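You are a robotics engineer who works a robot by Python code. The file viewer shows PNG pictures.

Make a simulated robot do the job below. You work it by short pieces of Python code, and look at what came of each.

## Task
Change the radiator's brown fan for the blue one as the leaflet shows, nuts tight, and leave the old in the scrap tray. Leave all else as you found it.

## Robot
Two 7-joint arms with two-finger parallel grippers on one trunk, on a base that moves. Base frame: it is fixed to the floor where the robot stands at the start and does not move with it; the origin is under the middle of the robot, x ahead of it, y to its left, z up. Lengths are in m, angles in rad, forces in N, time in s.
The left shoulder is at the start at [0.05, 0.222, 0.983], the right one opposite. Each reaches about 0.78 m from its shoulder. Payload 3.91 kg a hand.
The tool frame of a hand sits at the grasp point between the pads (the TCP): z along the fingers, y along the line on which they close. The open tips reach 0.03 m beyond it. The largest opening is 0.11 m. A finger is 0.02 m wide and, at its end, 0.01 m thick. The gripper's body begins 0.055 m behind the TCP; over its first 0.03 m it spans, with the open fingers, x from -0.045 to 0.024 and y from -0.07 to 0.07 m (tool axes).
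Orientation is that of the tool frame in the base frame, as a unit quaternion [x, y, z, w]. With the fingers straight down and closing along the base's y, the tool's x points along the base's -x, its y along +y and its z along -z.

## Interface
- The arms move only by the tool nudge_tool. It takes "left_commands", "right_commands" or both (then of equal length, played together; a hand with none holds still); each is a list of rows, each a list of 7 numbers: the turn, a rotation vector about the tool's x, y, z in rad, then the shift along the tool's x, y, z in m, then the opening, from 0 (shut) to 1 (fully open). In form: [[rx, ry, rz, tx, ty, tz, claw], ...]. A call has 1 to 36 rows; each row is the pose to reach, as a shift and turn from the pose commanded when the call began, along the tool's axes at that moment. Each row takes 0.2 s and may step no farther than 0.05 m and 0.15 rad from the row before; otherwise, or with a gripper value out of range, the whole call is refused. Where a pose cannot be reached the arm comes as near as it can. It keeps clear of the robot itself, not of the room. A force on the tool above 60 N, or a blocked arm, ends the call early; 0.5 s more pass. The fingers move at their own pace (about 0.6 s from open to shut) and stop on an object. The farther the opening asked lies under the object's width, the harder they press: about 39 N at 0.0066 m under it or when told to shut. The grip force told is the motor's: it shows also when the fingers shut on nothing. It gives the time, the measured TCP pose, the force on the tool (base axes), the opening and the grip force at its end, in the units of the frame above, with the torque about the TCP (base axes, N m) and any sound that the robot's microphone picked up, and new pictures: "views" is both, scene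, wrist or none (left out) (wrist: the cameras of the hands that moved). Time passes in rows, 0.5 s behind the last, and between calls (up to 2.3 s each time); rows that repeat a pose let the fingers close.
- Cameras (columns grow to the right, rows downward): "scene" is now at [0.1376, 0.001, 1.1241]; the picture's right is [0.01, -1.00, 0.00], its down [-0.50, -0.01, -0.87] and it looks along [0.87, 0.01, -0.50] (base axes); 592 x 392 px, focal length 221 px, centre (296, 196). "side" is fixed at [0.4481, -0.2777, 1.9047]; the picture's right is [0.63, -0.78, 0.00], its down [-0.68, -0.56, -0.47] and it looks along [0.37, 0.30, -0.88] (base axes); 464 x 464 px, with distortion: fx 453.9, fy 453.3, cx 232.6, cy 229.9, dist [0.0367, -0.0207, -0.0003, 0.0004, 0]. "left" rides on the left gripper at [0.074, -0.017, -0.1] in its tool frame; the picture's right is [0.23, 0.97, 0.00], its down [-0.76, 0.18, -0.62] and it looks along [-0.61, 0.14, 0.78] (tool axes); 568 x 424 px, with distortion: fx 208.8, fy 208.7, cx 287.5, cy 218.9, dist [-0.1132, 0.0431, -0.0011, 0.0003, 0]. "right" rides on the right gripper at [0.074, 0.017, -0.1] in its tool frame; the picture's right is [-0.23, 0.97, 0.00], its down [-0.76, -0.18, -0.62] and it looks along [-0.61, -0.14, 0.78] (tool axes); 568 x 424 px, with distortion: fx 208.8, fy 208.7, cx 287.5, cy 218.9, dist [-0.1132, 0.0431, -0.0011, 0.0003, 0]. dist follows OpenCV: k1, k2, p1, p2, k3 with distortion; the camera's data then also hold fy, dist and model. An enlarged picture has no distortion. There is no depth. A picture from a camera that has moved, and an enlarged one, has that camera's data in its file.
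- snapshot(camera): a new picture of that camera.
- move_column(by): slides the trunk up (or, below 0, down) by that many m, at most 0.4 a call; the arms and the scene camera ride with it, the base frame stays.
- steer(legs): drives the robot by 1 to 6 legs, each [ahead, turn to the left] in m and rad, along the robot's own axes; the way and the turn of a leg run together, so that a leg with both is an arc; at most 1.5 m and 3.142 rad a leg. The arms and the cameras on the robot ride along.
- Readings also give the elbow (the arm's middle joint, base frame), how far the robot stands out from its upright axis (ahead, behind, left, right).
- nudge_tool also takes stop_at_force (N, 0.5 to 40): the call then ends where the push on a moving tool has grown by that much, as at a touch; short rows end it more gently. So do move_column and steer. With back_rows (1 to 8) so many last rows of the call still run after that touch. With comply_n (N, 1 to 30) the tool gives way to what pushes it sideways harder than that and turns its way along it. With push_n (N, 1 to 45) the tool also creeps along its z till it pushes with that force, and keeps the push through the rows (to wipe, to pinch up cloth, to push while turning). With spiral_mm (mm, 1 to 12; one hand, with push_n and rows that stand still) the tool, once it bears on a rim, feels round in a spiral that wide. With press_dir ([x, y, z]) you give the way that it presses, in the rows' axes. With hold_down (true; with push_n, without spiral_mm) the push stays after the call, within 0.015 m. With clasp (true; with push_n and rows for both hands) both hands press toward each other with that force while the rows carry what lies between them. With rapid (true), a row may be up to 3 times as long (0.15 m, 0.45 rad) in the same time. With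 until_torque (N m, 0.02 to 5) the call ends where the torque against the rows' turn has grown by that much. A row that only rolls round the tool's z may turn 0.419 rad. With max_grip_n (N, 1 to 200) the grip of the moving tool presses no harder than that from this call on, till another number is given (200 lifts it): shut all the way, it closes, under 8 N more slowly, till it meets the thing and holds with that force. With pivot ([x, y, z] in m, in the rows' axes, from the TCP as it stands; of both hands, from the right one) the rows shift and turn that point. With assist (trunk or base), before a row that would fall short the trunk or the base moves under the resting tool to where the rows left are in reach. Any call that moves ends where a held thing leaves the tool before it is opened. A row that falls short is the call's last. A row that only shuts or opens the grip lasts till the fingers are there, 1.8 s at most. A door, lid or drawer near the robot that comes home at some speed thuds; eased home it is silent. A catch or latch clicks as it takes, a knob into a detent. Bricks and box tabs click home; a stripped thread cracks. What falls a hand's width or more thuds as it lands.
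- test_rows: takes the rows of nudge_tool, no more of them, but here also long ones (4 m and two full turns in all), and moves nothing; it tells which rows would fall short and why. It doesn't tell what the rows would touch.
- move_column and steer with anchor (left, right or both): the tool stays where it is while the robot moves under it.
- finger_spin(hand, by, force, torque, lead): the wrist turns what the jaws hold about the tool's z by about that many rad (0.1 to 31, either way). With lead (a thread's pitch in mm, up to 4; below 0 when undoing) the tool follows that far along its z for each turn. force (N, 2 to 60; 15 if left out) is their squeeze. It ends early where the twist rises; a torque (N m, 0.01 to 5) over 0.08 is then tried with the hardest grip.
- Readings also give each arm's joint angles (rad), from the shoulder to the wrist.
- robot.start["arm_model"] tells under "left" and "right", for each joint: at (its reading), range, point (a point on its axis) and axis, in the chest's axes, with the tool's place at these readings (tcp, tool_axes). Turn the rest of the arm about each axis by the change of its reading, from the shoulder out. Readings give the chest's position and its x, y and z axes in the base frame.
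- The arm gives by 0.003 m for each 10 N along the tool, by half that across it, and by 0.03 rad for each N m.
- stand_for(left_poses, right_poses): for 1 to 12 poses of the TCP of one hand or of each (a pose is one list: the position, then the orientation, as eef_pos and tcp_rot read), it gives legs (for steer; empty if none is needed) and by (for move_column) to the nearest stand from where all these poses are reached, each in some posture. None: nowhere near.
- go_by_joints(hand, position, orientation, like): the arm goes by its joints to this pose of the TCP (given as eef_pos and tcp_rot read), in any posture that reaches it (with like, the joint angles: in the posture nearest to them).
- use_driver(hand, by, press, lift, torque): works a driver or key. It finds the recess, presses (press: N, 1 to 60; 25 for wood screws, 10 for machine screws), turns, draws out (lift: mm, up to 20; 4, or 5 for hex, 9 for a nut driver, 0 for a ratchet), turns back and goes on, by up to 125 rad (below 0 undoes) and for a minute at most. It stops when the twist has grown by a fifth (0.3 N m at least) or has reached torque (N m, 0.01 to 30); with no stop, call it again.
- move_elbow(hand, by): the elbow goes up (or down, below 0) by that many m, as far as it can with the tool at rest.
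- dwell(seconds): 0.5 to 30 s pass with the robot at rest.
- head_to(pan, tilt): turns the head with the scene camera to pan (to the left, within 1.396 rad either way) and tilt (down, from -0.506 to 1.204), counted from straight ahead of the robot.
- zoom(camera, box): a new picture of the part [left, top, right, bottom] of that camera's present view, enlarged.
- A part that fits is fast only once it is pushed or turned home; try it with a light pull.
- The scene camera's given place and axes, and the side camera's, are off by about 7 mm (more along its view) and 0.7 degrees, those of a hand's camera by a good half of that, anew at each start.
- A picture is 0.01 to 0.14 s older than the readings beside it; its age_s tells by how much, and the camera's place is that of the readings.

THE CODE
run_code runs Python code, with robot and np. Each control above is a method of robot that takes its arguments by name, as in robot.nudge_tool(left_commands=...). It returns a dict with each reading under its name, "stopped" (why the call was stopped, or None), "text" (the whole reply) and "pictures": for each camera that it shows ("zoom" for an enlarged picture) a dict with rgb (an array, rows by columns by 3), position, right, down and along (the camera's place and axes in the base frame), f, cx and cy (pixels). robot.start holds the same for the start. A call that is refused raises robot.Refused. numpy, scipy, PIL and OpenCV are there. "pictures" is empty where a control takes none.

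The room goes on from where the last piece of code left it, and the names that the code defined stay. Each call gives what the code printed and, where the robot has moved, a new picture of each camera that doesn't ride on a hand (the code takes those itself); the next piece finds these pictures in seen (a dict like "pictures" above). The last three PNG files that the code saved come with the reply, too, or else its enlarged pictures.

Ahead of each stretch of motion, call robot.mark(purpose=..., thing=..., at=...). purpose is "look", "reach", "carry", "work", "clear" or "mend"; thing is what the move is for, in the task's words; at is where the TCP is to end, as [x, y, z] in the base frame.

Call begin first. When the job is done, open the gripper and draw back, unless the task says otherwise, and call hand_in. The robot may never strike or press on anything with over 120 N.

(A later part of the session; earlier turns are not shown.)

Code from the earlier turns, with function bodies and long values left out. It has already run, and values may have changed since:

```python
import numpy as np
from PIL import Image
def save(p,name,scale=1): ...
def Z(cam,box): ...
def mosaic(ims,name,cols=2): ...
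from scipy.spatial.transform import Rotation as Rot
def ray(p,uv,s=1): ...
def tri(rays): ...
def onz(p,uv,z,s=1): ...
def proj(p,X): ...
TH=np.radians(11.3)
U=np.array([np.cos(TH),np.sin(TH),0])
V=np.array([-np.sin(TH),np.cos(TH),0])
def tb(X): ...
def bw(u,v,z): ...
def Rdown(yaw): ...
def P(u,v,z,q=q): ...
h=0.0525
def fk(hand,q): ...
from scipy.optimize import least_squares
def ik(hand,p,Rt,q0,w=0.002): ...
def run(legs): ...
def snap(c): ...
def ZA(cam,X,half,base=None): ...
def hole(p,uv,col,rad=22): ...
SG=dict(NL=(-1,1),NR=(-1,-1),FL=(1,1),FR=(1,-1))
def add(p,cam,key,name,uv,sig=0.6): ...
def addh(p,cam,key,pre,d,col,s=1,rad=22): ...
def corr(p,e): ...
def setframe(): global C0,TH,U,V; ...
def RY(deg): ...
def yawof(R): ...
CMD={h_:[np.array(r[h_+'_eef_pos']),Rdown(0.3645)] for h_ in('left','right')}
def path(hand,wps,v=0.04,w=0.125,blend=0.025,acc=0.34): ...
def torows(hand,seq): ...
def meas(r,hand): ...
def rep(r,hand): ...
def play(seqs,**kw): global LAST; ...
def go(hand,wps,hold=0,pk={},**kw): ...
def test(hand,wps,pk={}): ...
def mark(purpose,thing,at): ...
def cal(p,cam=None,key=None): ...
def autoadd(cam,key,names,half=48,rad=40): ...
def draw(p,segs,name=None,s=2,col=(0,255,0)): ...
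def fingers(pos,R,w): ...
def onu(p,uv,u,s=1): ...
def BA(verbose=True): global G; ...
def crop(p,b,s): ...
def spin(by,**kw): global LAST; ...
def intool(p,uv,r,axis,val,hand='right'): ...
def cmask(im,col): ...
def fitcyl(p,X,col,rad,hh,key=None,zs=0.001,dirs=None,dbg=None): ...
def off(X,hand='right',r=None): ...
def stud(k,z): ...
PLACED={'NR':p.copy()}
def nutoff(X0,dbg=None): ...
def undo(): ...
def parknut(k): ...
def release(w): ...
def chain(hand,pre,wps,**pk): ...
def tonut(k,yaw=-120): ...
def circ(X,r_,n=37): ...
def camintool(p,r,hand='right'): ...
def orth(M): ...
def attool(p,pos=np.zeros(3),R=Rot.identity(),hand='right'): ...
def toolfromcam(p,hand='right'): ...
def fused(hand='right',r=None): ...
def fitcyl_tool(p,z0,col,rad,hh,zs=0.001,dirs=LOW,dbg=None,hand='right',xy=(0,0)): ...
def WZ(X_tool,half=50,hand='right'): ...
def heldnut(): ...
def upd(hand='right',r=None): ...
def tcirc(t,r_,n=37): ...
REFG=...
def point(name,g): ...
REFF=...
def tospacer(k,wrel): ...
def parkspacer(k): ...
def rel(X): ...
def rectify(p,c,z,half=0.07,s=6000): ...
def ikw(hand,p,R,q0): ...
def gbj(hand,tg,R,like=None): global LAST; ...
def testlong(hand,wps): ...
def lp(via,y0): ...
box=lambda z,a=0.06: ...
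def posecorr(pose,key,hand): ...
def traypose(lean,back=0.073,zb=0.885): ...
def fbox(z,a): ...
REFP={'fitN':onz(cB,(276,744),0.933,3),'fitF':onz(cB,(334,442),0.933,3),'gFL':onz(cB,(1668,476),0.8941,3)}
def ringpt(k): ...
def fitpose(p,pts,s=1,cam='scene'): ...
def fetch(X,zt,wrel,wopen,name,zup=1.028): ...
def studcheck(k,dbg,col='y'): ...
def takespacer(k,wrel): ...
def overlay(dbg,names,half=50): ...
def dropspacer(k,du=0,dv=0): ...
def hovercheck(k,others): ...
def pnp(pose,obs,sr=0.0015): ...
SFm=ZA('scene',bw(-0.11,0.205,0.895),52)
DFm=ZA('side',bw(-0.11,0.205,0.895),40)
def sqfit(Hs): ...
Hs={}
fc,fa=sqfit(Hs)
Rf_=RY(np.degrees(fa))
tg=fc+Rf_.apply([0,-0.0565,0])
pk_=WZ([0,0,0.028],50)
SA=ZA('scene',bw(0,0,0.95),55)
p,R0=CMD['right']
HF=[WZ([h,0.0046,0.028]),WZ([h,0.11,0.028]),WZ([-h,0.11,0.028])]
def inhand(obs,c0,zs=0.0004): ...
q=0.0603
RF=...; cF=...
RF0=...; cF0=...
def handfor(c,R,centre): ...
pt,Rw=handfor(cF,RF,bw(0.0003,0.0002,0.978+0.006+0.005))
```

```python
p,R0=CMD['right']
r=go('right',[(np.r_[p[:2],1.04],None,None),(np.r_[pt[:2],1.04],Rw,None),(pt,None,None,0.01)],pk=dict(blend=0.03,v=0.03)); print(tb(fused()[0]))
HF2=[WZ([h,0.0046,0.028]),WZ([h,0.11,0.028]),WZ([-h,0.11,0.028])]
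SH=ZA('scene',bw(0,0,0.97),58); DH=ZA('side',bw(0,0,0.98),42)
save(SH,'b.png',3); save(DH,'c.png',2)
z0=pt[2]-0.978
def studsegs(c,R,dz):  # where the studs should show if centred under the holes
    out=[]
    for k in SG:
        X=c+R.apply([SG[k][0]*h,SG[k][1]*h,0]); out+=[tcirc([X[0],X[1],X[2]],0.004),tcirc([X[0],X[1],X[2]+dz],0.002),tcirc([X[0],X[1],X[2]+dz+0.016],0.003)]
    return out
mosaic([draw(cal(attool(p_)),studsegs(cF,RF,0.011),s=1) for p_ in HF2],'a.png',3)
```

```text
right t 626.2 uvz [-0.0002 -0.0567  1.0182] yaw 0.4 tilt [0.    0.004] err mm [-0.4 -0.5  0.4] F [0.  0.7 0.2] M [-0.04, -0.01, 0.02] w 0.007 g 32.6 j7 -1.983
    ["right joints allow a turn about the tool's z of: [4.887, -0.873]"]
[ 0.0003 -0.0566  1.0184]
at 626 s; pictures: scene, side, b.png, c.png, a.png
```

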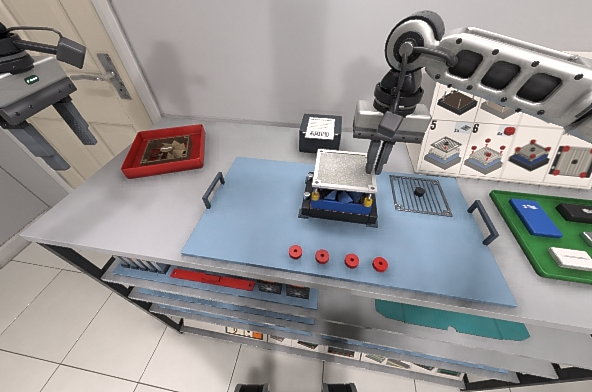

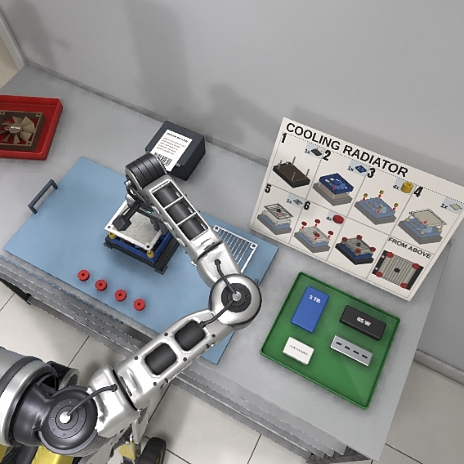

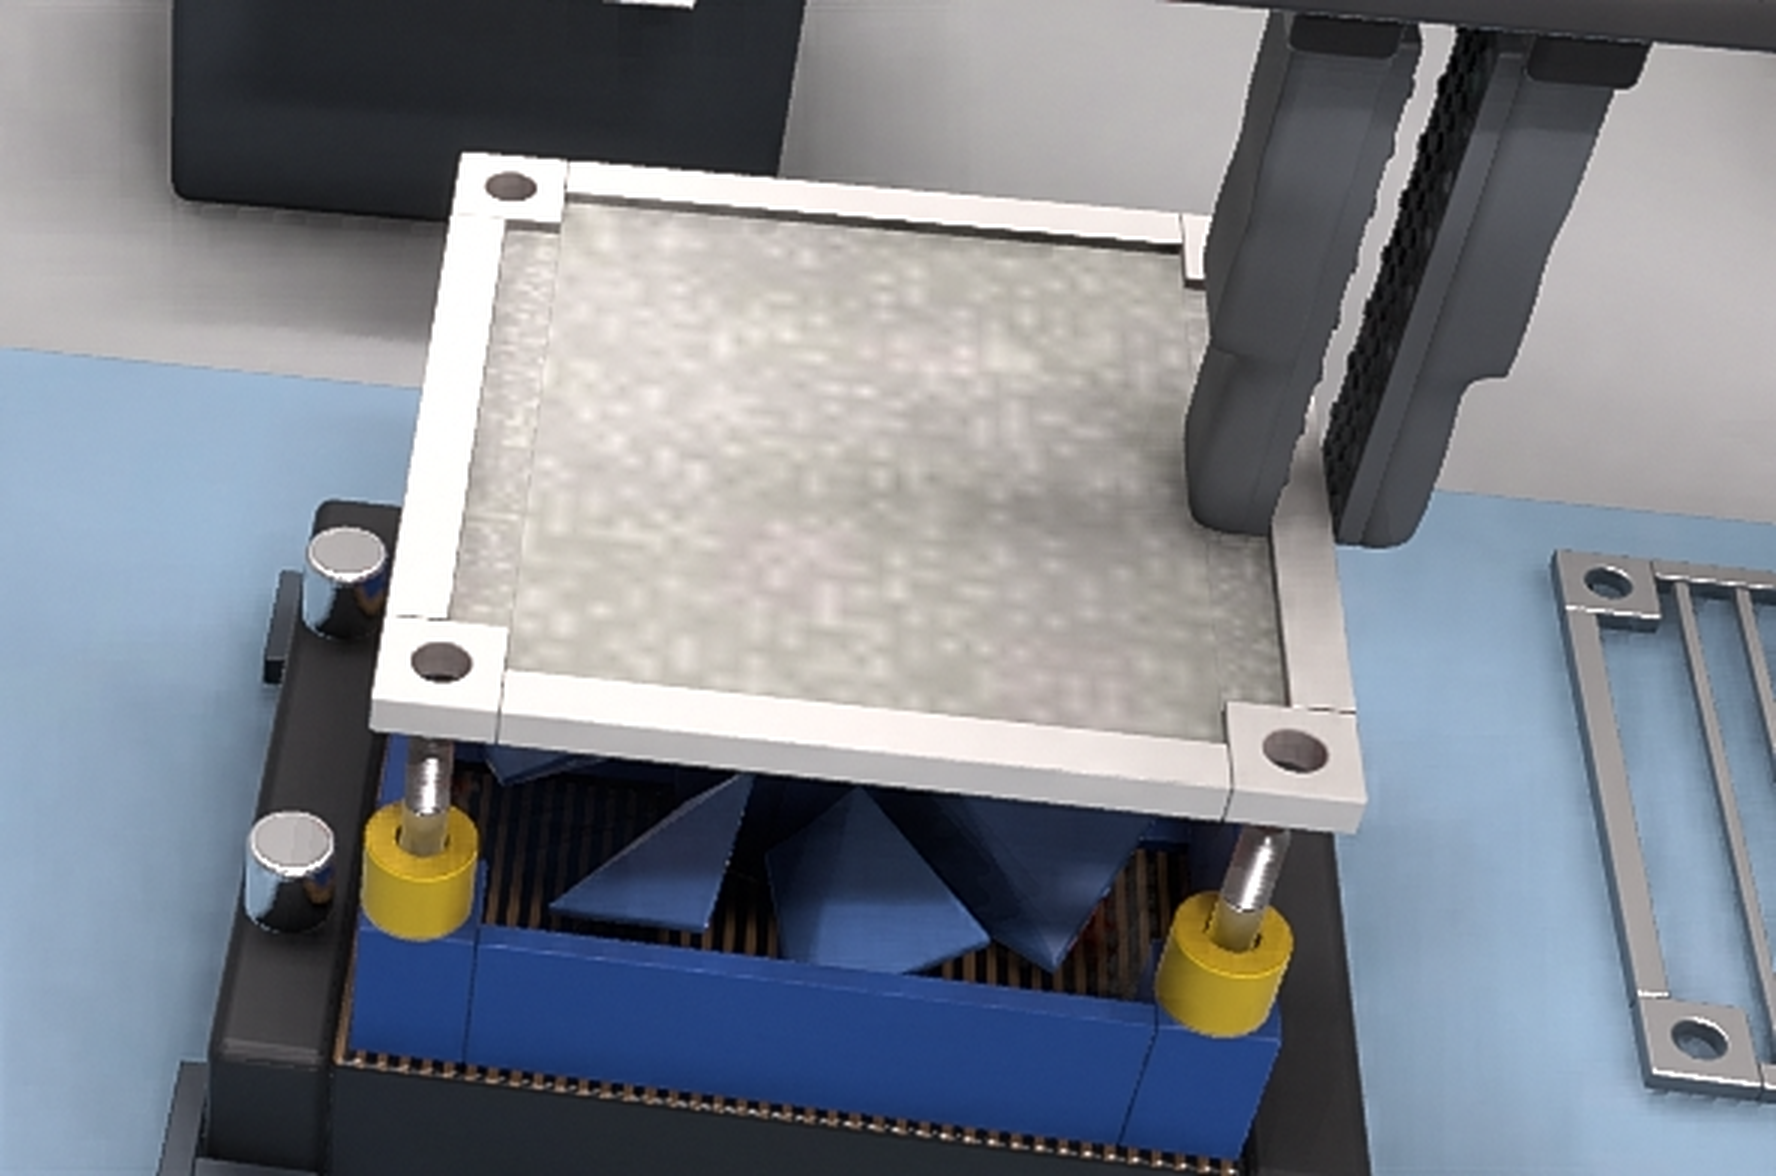

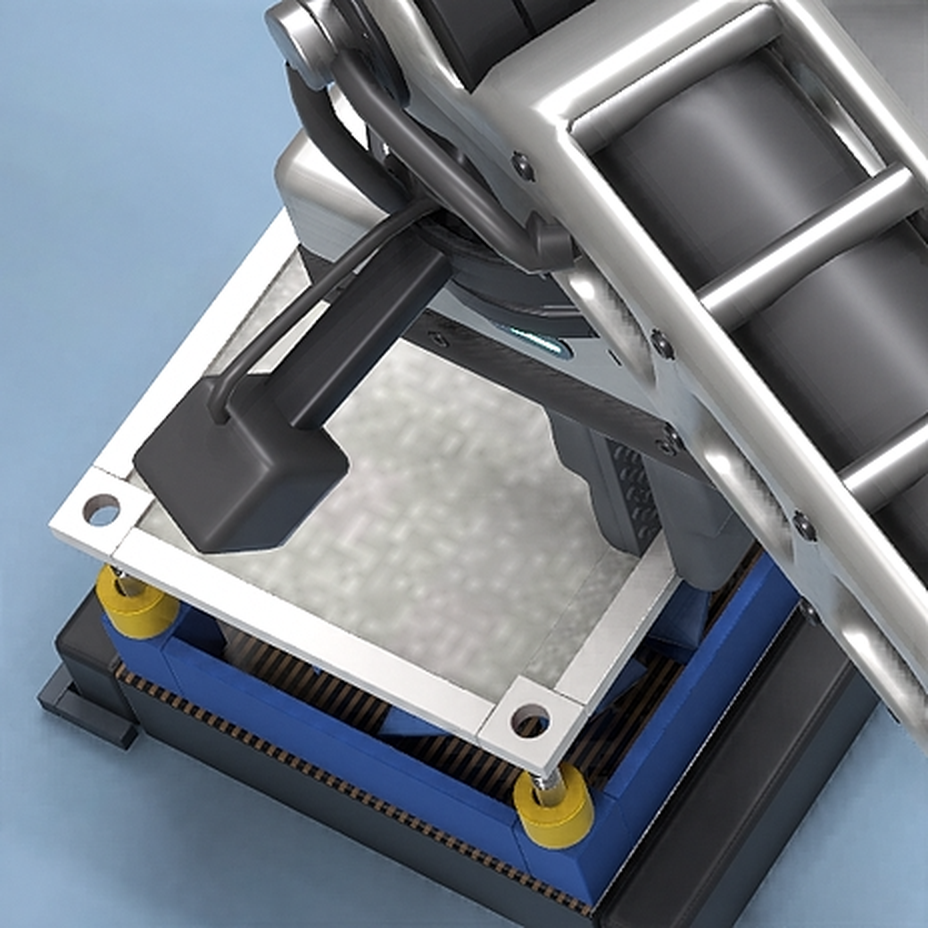

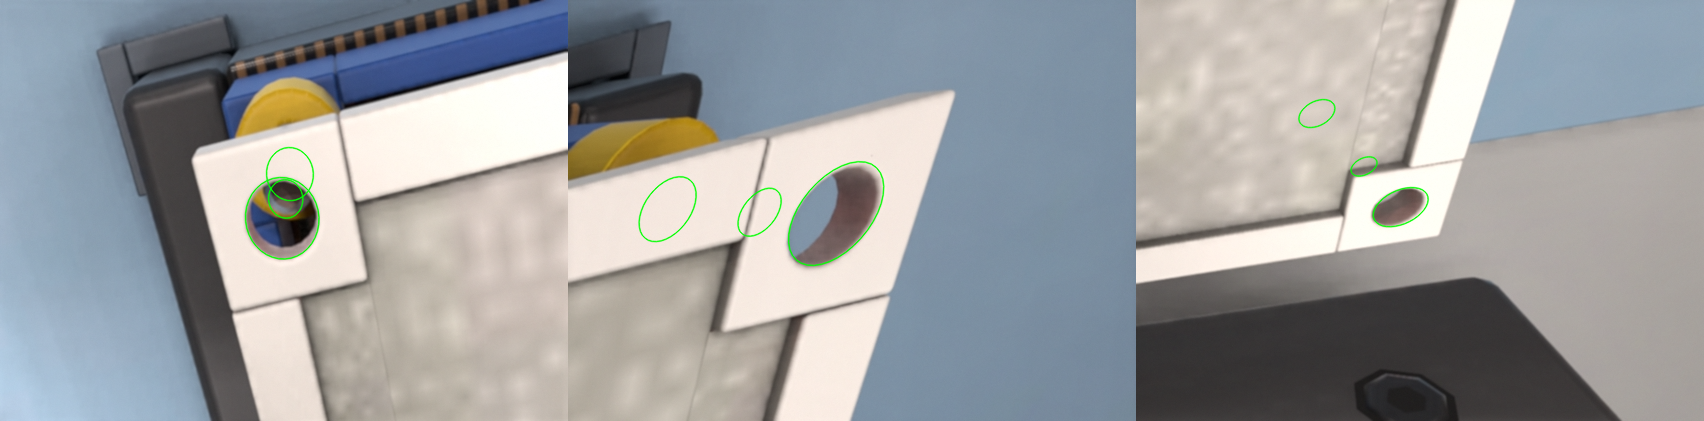

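```python
cH=fitpose(SH,[(REFP['fitN'],(290,842)),(REFP['fitF'],(346,554)),(REFP['gFL'],(1608,582))],3)
for k,a_,b_ in(('NL',(441,661),(100,510)),('NR',(1295,750),(530,720))):
    X,e=tri([ray(cH,a_,3),ray(cal(DH),b_,2)]); print(k,tb(X),e,'d mm',(tb(X)-tb(point('s'+k,G)))*1000)
    if k=='NL': zl_=X[2]
print('FL',(tb(onz(cH,(510,186),zl_,3))-tb(point('sFL',G)))*1000)
Image.fromarray(crop(HF2[0],(230,160,340,280),7)).save('a.png'); X=cF+RF.apply([-h,-h,0]); print((proj(cal(attool(HF2[0])),X+[0,0,0.0115])[0]-[230,160])*7)
```

```text
pose fix [ 0.0002 -0.0007  0.0001  0.0004  0.0001  0.0008] [ 0.4 -0.8 -0.3 -0.2 -0.   0.8]
NL [-0.0526  0.0517  0.9901] [0.0002, 0.0002] d mm [-0.0949 -0.7601 12.0163]
NR [-0.0517 -0.0531  0.9901] [0.0002, 0.0002] d mm [ 0.8318 -0.6342 12.0011]
FL [-0.0348 -0.0676 12.0163]
[391.195  268.1581]
at 626 s; pictures: a.png
```

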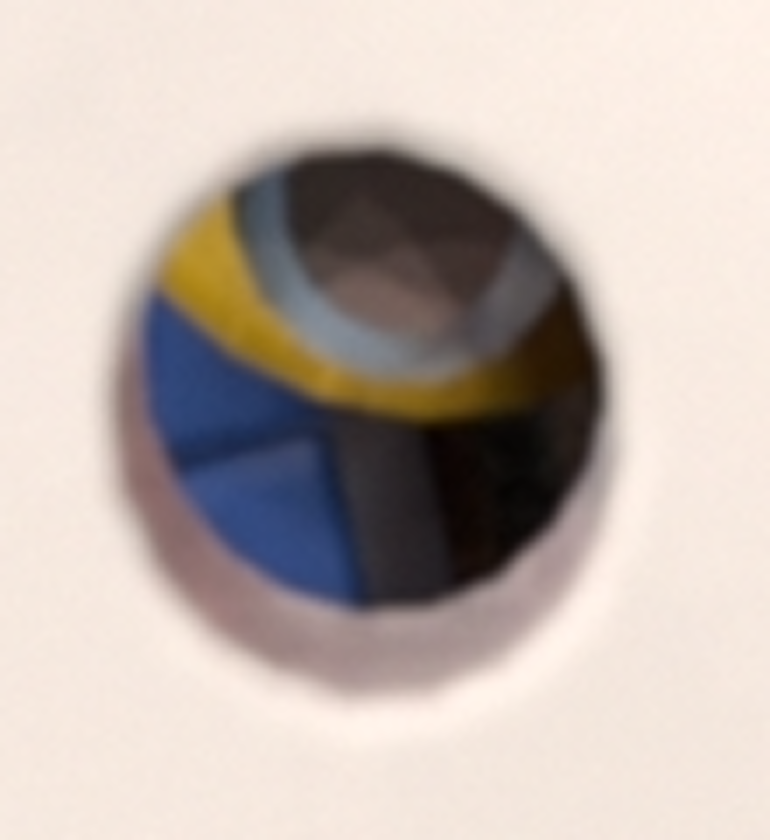

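```python
p,R0=CMD['right']; Rn=Rot.from_euler('z',-0.42,degrees=True)*R0; p=p-0.0008*U+0.0004*V; f=lambda dz:p-[0,0,dz]
r=go('right',[(f(0.002),Rn,None,0.002),(f(0.010),None,None,0.002),(f(0.019),None,None,0.003),(f(0.0268),None,None,0.0018)],stop_at_force=5); print(tb(fused()[0]))
HF3=[WZ([h,0.0046,0.028]),WZ([h,0.11,0.028]),WZ([-h,0.11,0.028])]; mosaic(HF3,'a.png',3); save(ZA('scene',bw(0,0,0.96),55),'b.png',2)
```

```text
right t 629.0 uvz [-0.0006 -0.0557  0.9916] yaw -0.1 tilt [0.004 0.004] err mm [-0.1  0.1  0.6] F [-0.4 -0.2  3.4] M [0.01, 0.05, -0.02] w 0.007 g 32.2 j7 -1.972
    ["right joints allow a turn about the tool's z of: [4.887, -0.873]"]
[-0.0004 -0.0554  0.9927]
at 629 s; pictures: scene, side, a.png, b.png
```

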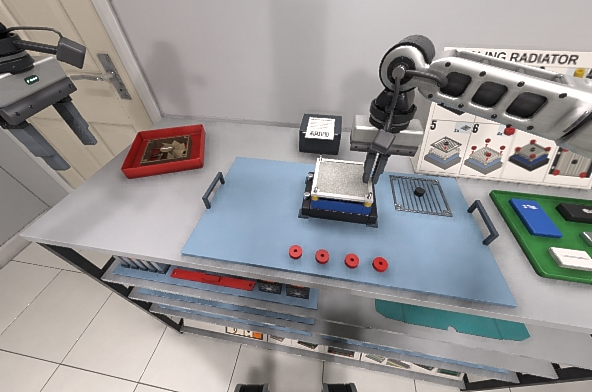

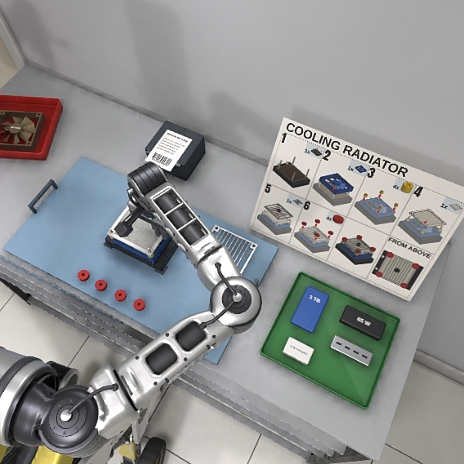

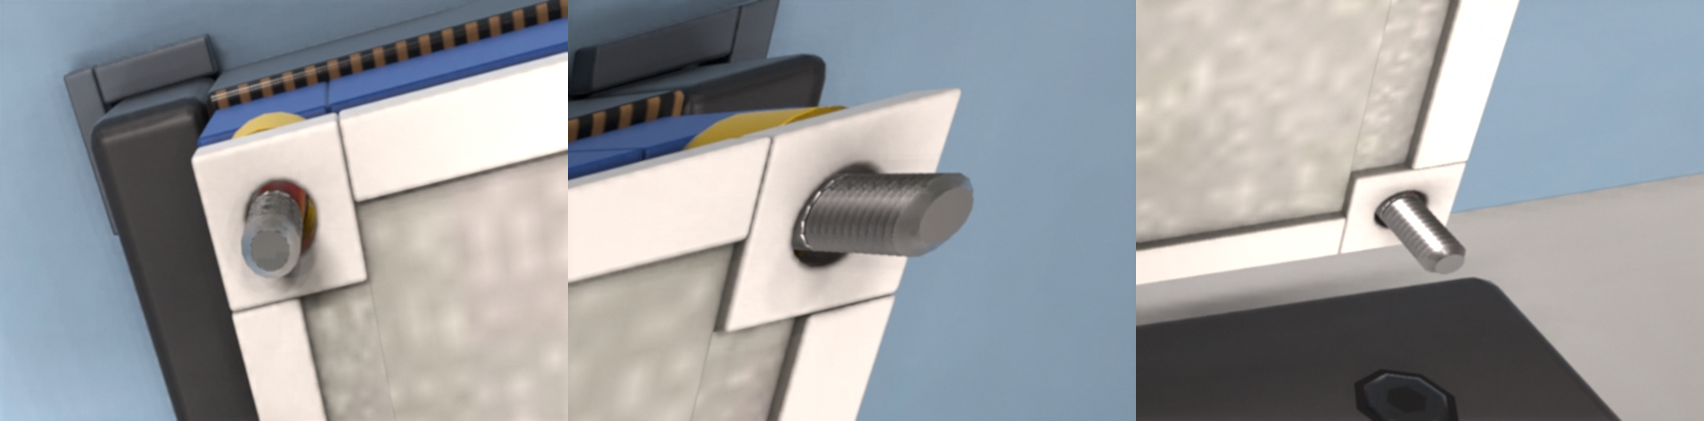

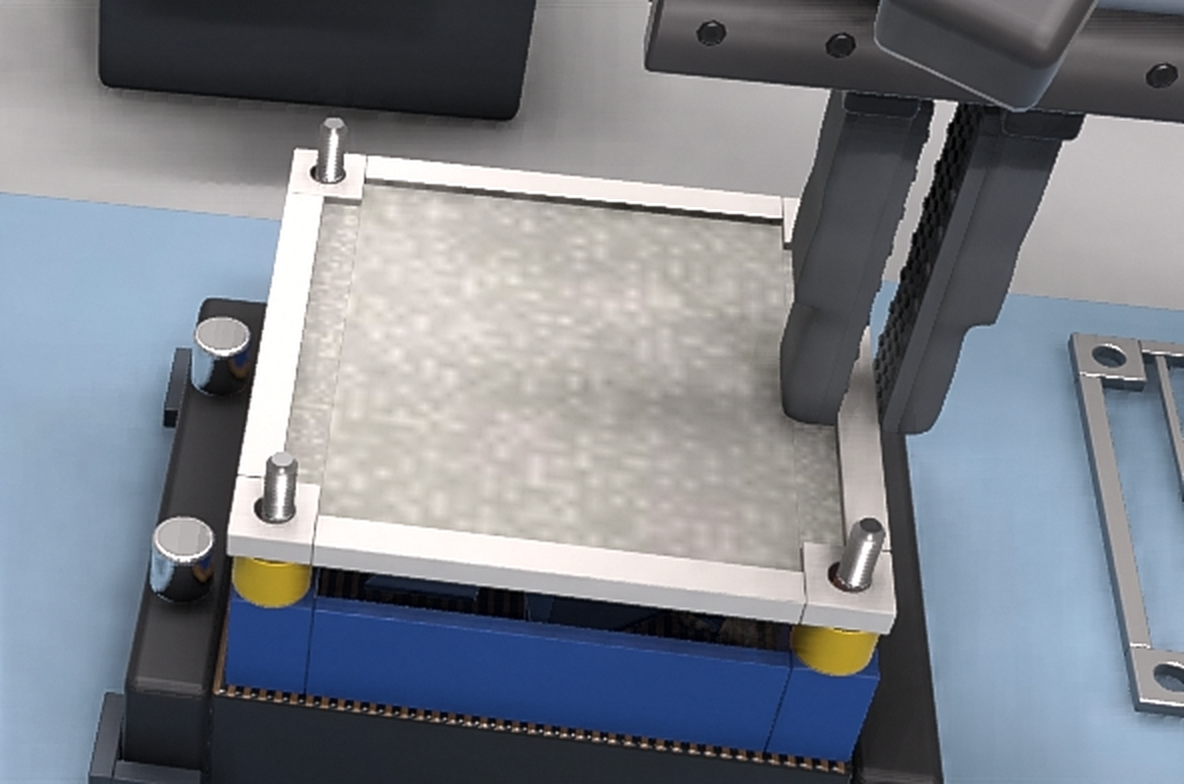

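```python
pg,Rg=PLACED['grille']; r=fetch(pg,0.927,0.018,0.032,'grille',zup=1.035)
pk_=WZ([0,0,0.022],60); HG=[WZ([h,-h,0.033]),WZ([h,h,0.033]),WZ([-h,h,0.033])]
mosaic([draw(cal(attool(pk_)),[tcirc([0,0,0.021],0.011)],s=1)]+HG,'a.png'); save(ZA('scene',bw(0,0,0.96),55),'b.png',2)
```

```text
right t 632.2 uvz [ 0.052  -0.1899  0.9278] yaw -0.0 tilt [-0.    -0.002] err mm [1.  0.  0.8] F [ 0.1 -0.8  0.5] M [0.0, 0.02, 0.0] w 0.0317 g 0.1 j7 -2.379
    ["right joints allow a turn about the tool's z of: [5.411, -0.524]"]
  fused uvz [ 0.0523 -0.1901  0.9278] cmd est [ 0.0514 -0.19    0.9272]
at 632 s; pictures: scene, side, a.png, b.png
```

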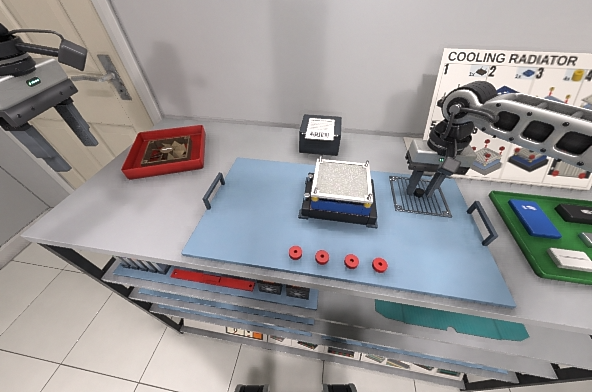

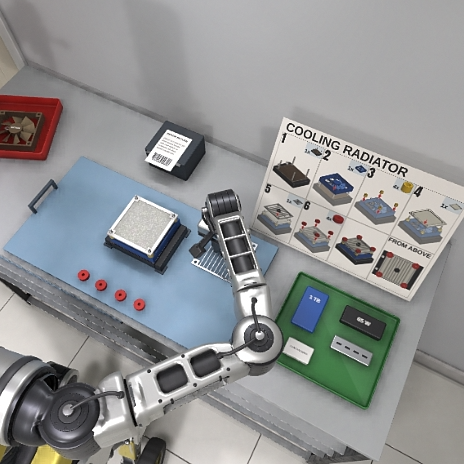

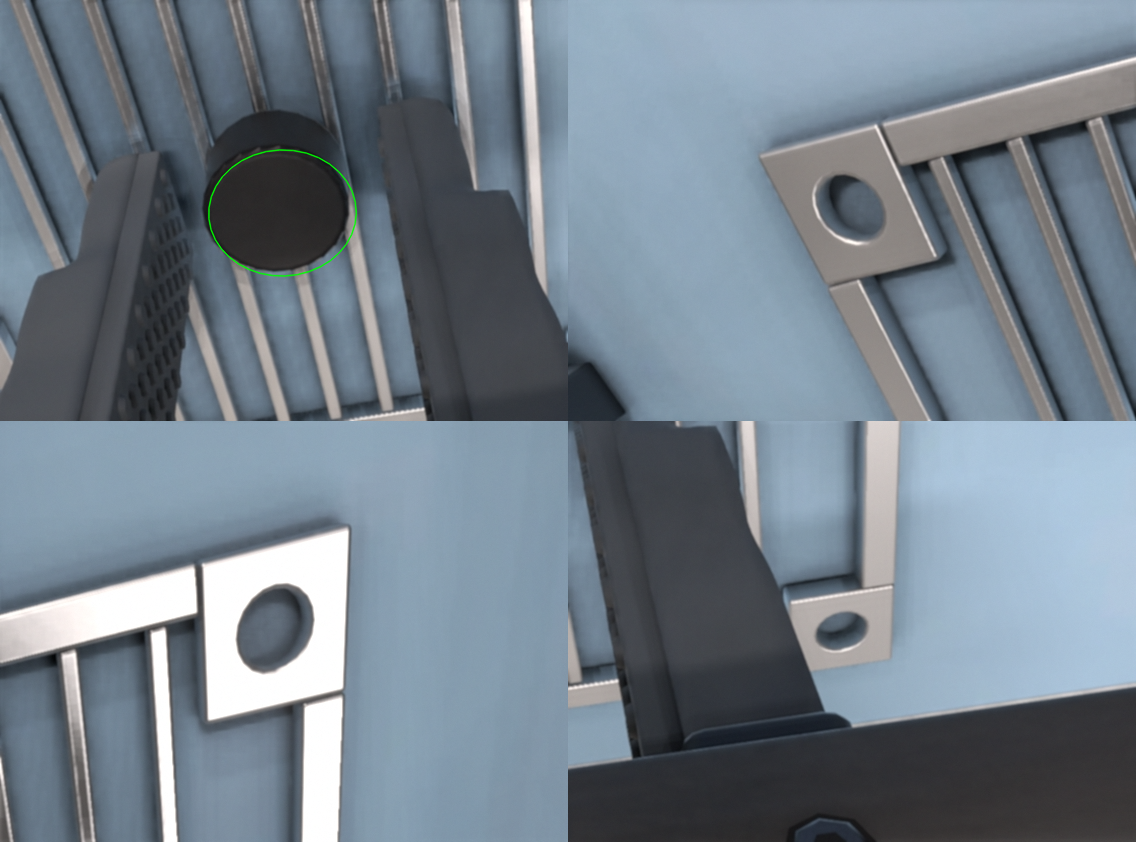

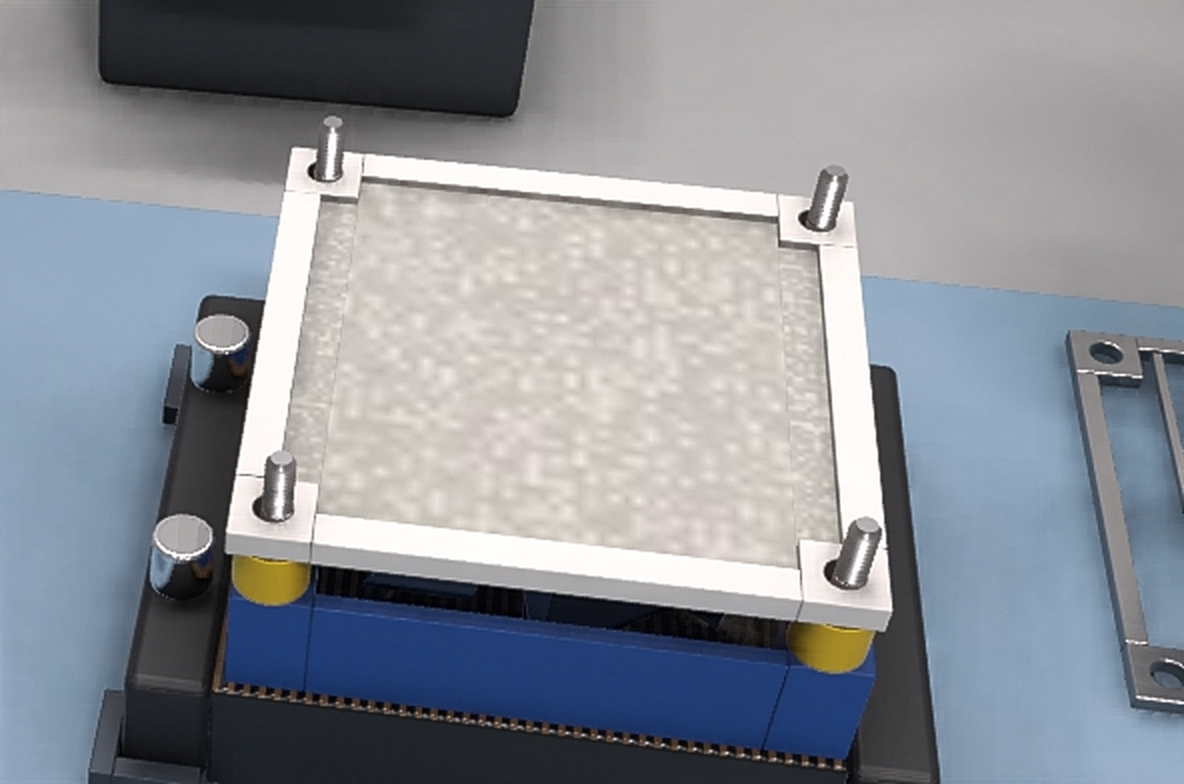

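```python
p,R0=CMD['right']; p=p-0.0007*V-0.0003*U; pt=bw(0.0005,0.0002,1.0197)
mark('carry','grille',np.r_[pt[:2],1.0005])
r=play({'right':chain('right',[(p,R0,0.015/0.11)]*3,[(p+[0,0,0.01],None,None,0.012),(np.r_[p[:2],1.042],None,None),(np.r_[pt[:2],1.042],RY(0),None),(pt,None,None,0.01)],blend=0.03,v=0.035)}); print(tb(fused()[0]))
HG=[WZ([h,-h,0.033]),WZ([h,h,0.033]),WZ([-h,h,0.033])]; mosaic(HG,'a.png',3)
SH=ZA('scene',bw(0,0,0.97),58); DH=ZA('side',bw(0,0,0.98),42); save(SH,'b.png',3); save(DH,'c.png',2)
```

```text
right t 636.3 uvz [ 0.0004 -0.0007  1.0193] yaw 0.1 tilt [-0.002 -0.002] err mm [-0.1 -0.9 -0.4] F [-0.3 -0.7 -0.6] M [0.01, 0.02, 0.0] w 0.0209 g 38.0 j7 -1.916
    ["right joints allow a turn about the tool's z of: [4.887, -1.047]"]
[0.0004 0.0001 1.0198]
at 636 s; pictures: scene, side, a.png, b.png, c.png
```

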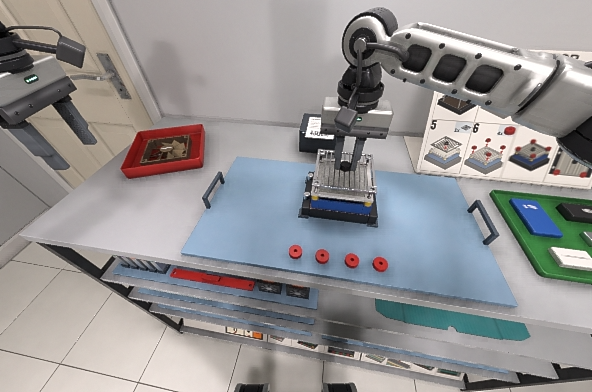

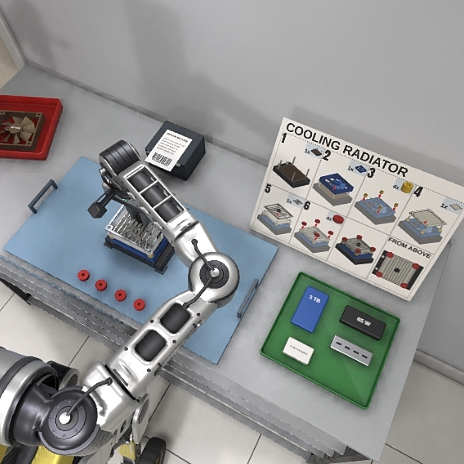

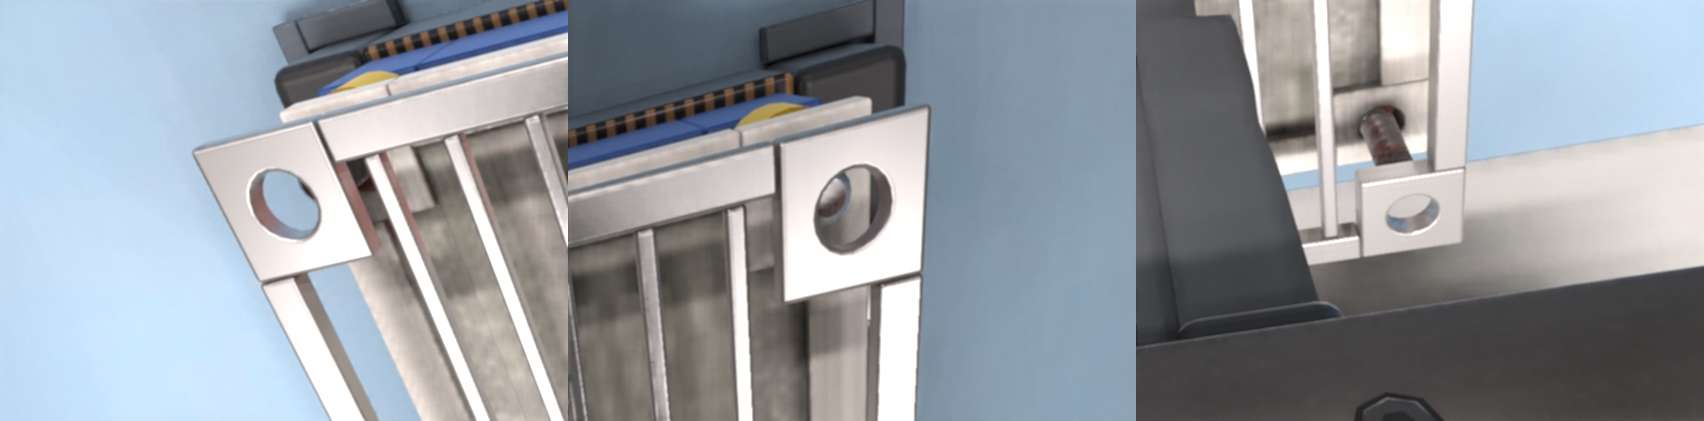

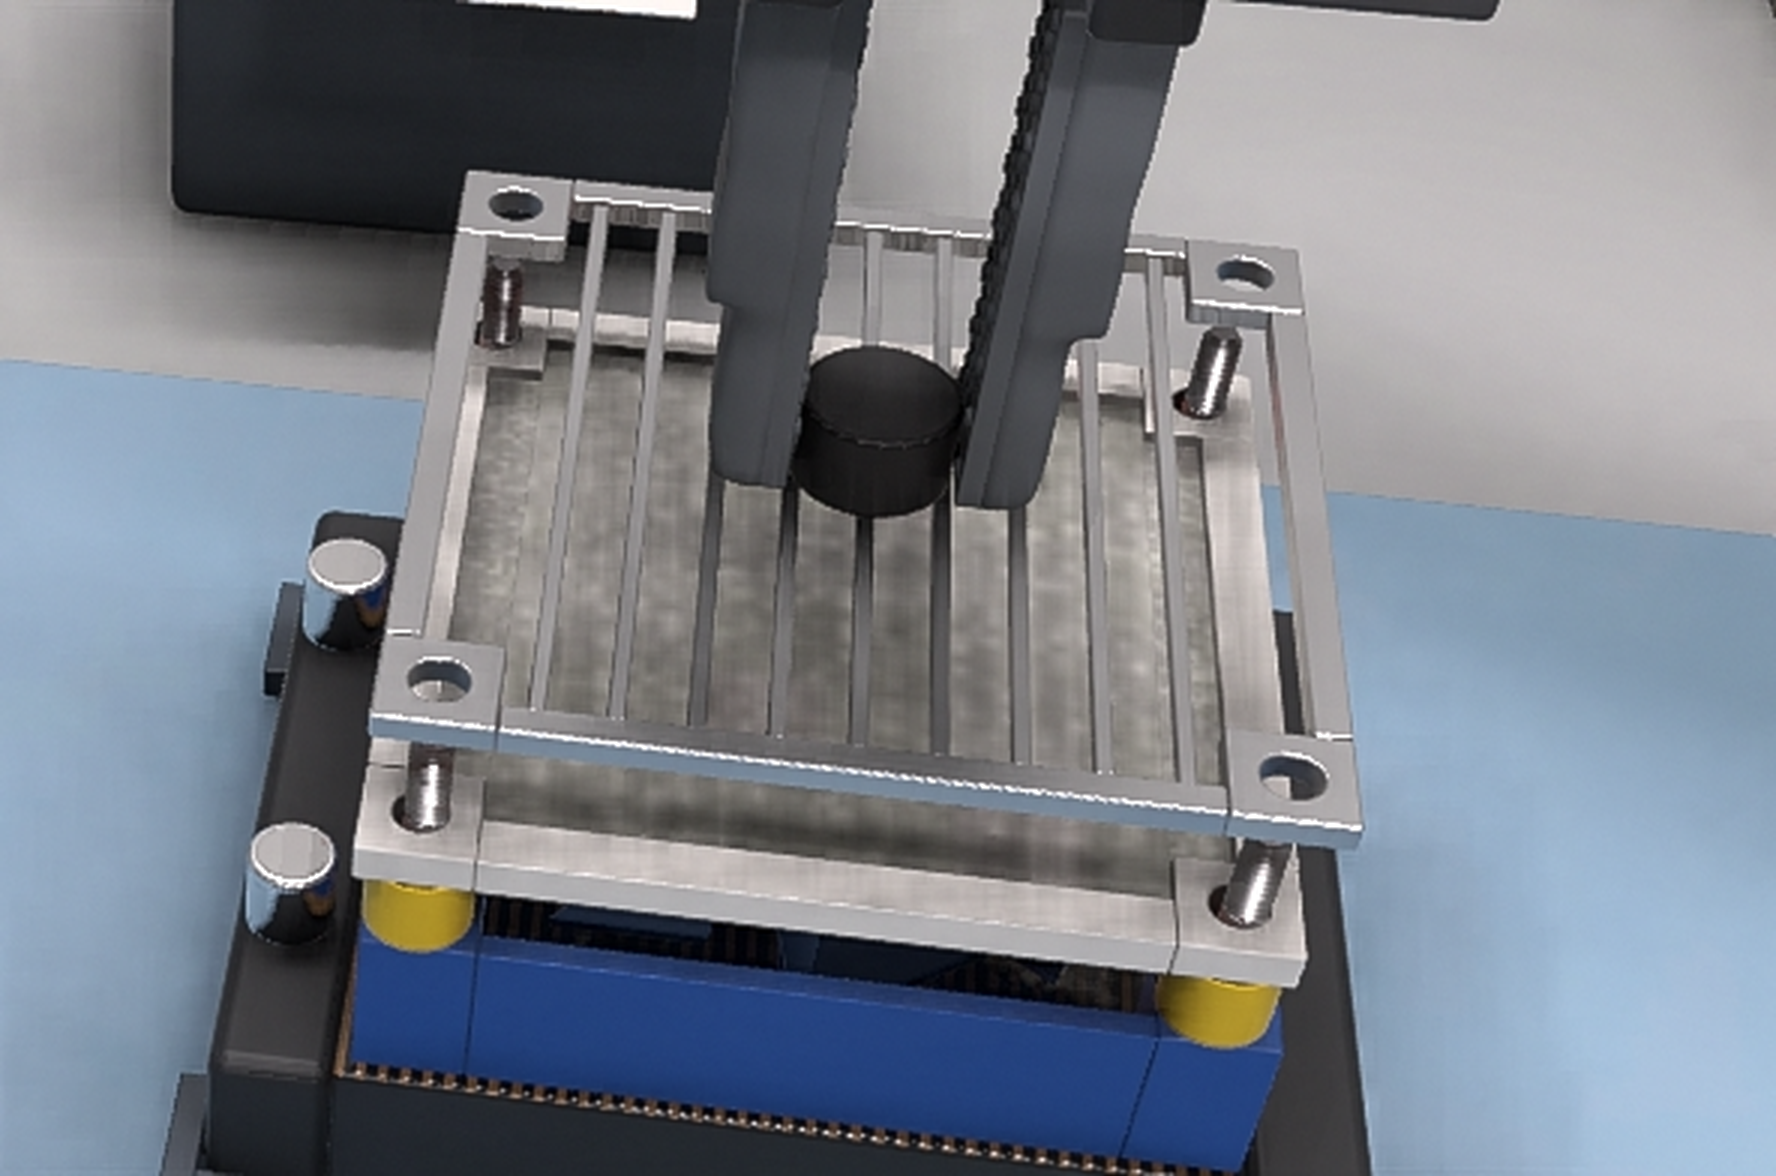

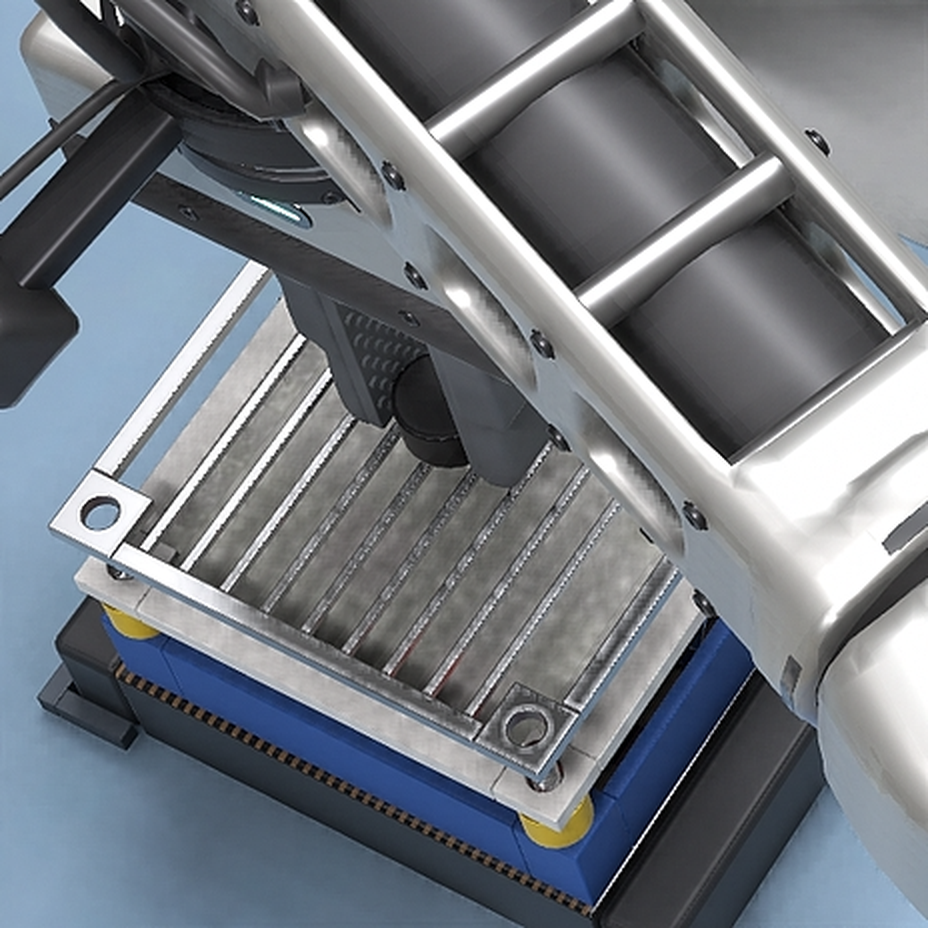

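```python
cH=fitpose(SH,[(REFP['fitN'],(291,852)),(REFP['fitF'],(346,565)),(point('sFR',G),(1226,335)),(point('sFL',G),(508,262))],3)
for k,a_,b_ in(('NL',(439,677),(99,513)),('NR',(1294,776),(524,728))):
    X,e=tri([ray(cH,a_,3),ray(cal(DH),b_,2)]); print(k,tb(X),e,'d mm',(tb(X)-tb(point('s'+k,G)))*1000)
q=0.0608
cG,RG=inhand([(HG[0],(-h,-h),(284,205)),(HG[1],(-h,h),(853-568,209)),(HG[2],(h,h),(1412-1136,214)),(HG[0],(-q,-q),(194,153)),(HG[1],(-q,q),(930-568,107)),(HG[2],(q,q),(1463-1136,242))],[0,0,0.0337],zs=0.0008)
pose=fused(); pose=(0.5*(pose[0]+CMD['right'][0]),pose[1])
for k in SG:
    X=pose[0]+pose[1].apply(cG+RG.apply([SG[k][0]*h,SG[k][1]*h,0])); print(k,((tb(X)-tb(point('s'+k,G)))*1000).round(1),((tb(onz(cH,dict(FL=(516,203),FR=(1245,273),NL=(439,677),NR=(1294,776))[k],X[2],3))-tb(point('s'+k,G)))*1000).round(1))
```

```text
pose fix [ 0.0001 -0.0005  0.0006  0.0004 -0.     -0.001 ] [ 0.7 -0.1  0.9 -0.1 -0.6 -0.9 -1.   1. ]
NL [-0.0529  0.0521  0.9892] [0.0004, 0.0004] d mm [-0.3939 -0.382  11.1369]
NR [-0.0534 -0.0526  0.9892] [0.0003, 0.0003] d mm [-0.901  -0.1179 11.106 ]
inhand [ 0.0004 -0.0001 -0.0011  0.0071 -0.0112  0.0094] [ 3.7  1.6 -1.8  2.7 -0.5 -0.8 -2.5 -1.8  0.9 -2.4  0.3  0.6 -1.4  0.4 -0.6  0.5]
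NL [0.3 0.4 8.1] [3.3 0.  8.1]
NR [-0.4  0.3  9. ] [ 1.7 -0.6  9. ]
FL [ 0.3 -0.3  9.1] [ 2.5 -0.5  9.1]
FR [-0.3 -0.3 10.1] [ 1.  -0.6 10.1]
at 636 s; pictures: none, as the robot has not moved
```

```python
so=[(cH,k,np.array(uv)/3,0.5) for k,uv in dict(FL=(516,203),FR=(1245,273),NL=(439,677),NR=(1294,776)).items()]+[(cal(DH),k,np.array(uv)/2,0.7) for k,uv in dict(NL=(99,513),NR=(524,728)).items()]
wo=[(HG[0],'NR',0,(284,205)),(HG[1],'NL',0,(285,209)),(HG[2],'FL',0,(276,214)),(HG[0],'NR',1,(194,153)),(HG[1],'NL',1,(362,107)),(HG[2],'FL',1,(327,242))]
def f(e):
    c=bw(0,0,0.986)+e[:3];R=Rot.from_euler('z',TH)*Rot.from_rotvec(e[3:6]); hp=(pose[0]+e[6:9],Rot.from_rotvec(e[9:12])*pose[1]); P=lambda k,a:c+R.apply([SG[k][0]*a,SG[k][1]*a,0])
    return np.r_[np.concatenate([(proj(p_,P(k,h))[0]-uv)/s for p_,k,uv,s in so]+[(proj(cal(attool(p_,*hp)),P(k,0.06+e[12] if m else h))[0]-np.array(uv))/1.5 for p_,k,m,uv in wo]),e[6:9]/0.0006,e[9:12]/0.002]
s=least_squares(f,np.zeros(13),x_scale=1e-3); e=s.x; print(e,s.fun.round(1))
c=bw(0,0,0.986)+e[:3];Rg_=Rot.from_euler('z',TH)*Rot.from_rotvec(e[3:6]); print(tb(c))
for k in SG: print(k,((tb(c+Rg_.apply([SG[k][0]*h,SG[k][1]*h,0]))-tb(point('s'+k,G)))*1000).round(1))
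```

```text
[-0.0003 -0.0004  0.003   0.0011 -0.0013 -0.0036  0.0003 -0.0002  0.0009 -0.0007  0.0004  0.0011  0.0001] [-0.5 -0.4  0.9  0.6 -0.2  1.3  0.4  0.9 -0.8 -1.8  0.6 -1.5  0.2  0.5  0.6 -0.1  1.   0.1 -0.7  0.2 -0.3 -0.1 -0.9 -0.1  0.5 -0.3  1.6 -0.4  0.2  0.5]
[-0.0003 -0.0003  0.989 ]
NL [-0.2 -0.1 10.9]
NR [-0.5 -0.1 10.8]
FL [-0.1 -0.5 11.1]
FR [-0.5 -0.5 11. ]
at 636 s; pictures: none, as the robot has not moved
```

```python
p,R0=CMD['right']; Rn=Rot.from_euler('z',0.2,degrees=True)*R0; p=p+0.0003*U+0.0003*V; f=lambda dz:p-[0,0,dz]
r=go('right',[(f(0.003),Rn,None,0.003),(f(0.012),None,None,0.002),(f(0.0222),None,None,0.003)],stop_at_force=6); print(tb(fused()[0]))
mosaic([WZ([h,-h,0.03]),WZ([h,h,0.03]),WZ([-h,h,0.03])],'a.png',3); SGd=ZA('scene',bw(0,0,0.96),60); mosaic([REFG['scene'],SGd],'b.png')
```

```text
right t 638.3 uvz [0.0019 0.0017 1.0009] yaw 0.1 tilt [-0.002 -0.002] err mm [1.1 1.2 3.4] F [ 0.1 -0.3  4.6] M [-0.07, 0.06, -0.01] w 0.0209 g 38.2 j7 -1.916
    ["right joints allow a turn about the tool's z of: [4.887, -1.047]"]
[0.0007 0.0008 1.0004]
at 638 s; pictures: scene, side, a.png, b.png
```

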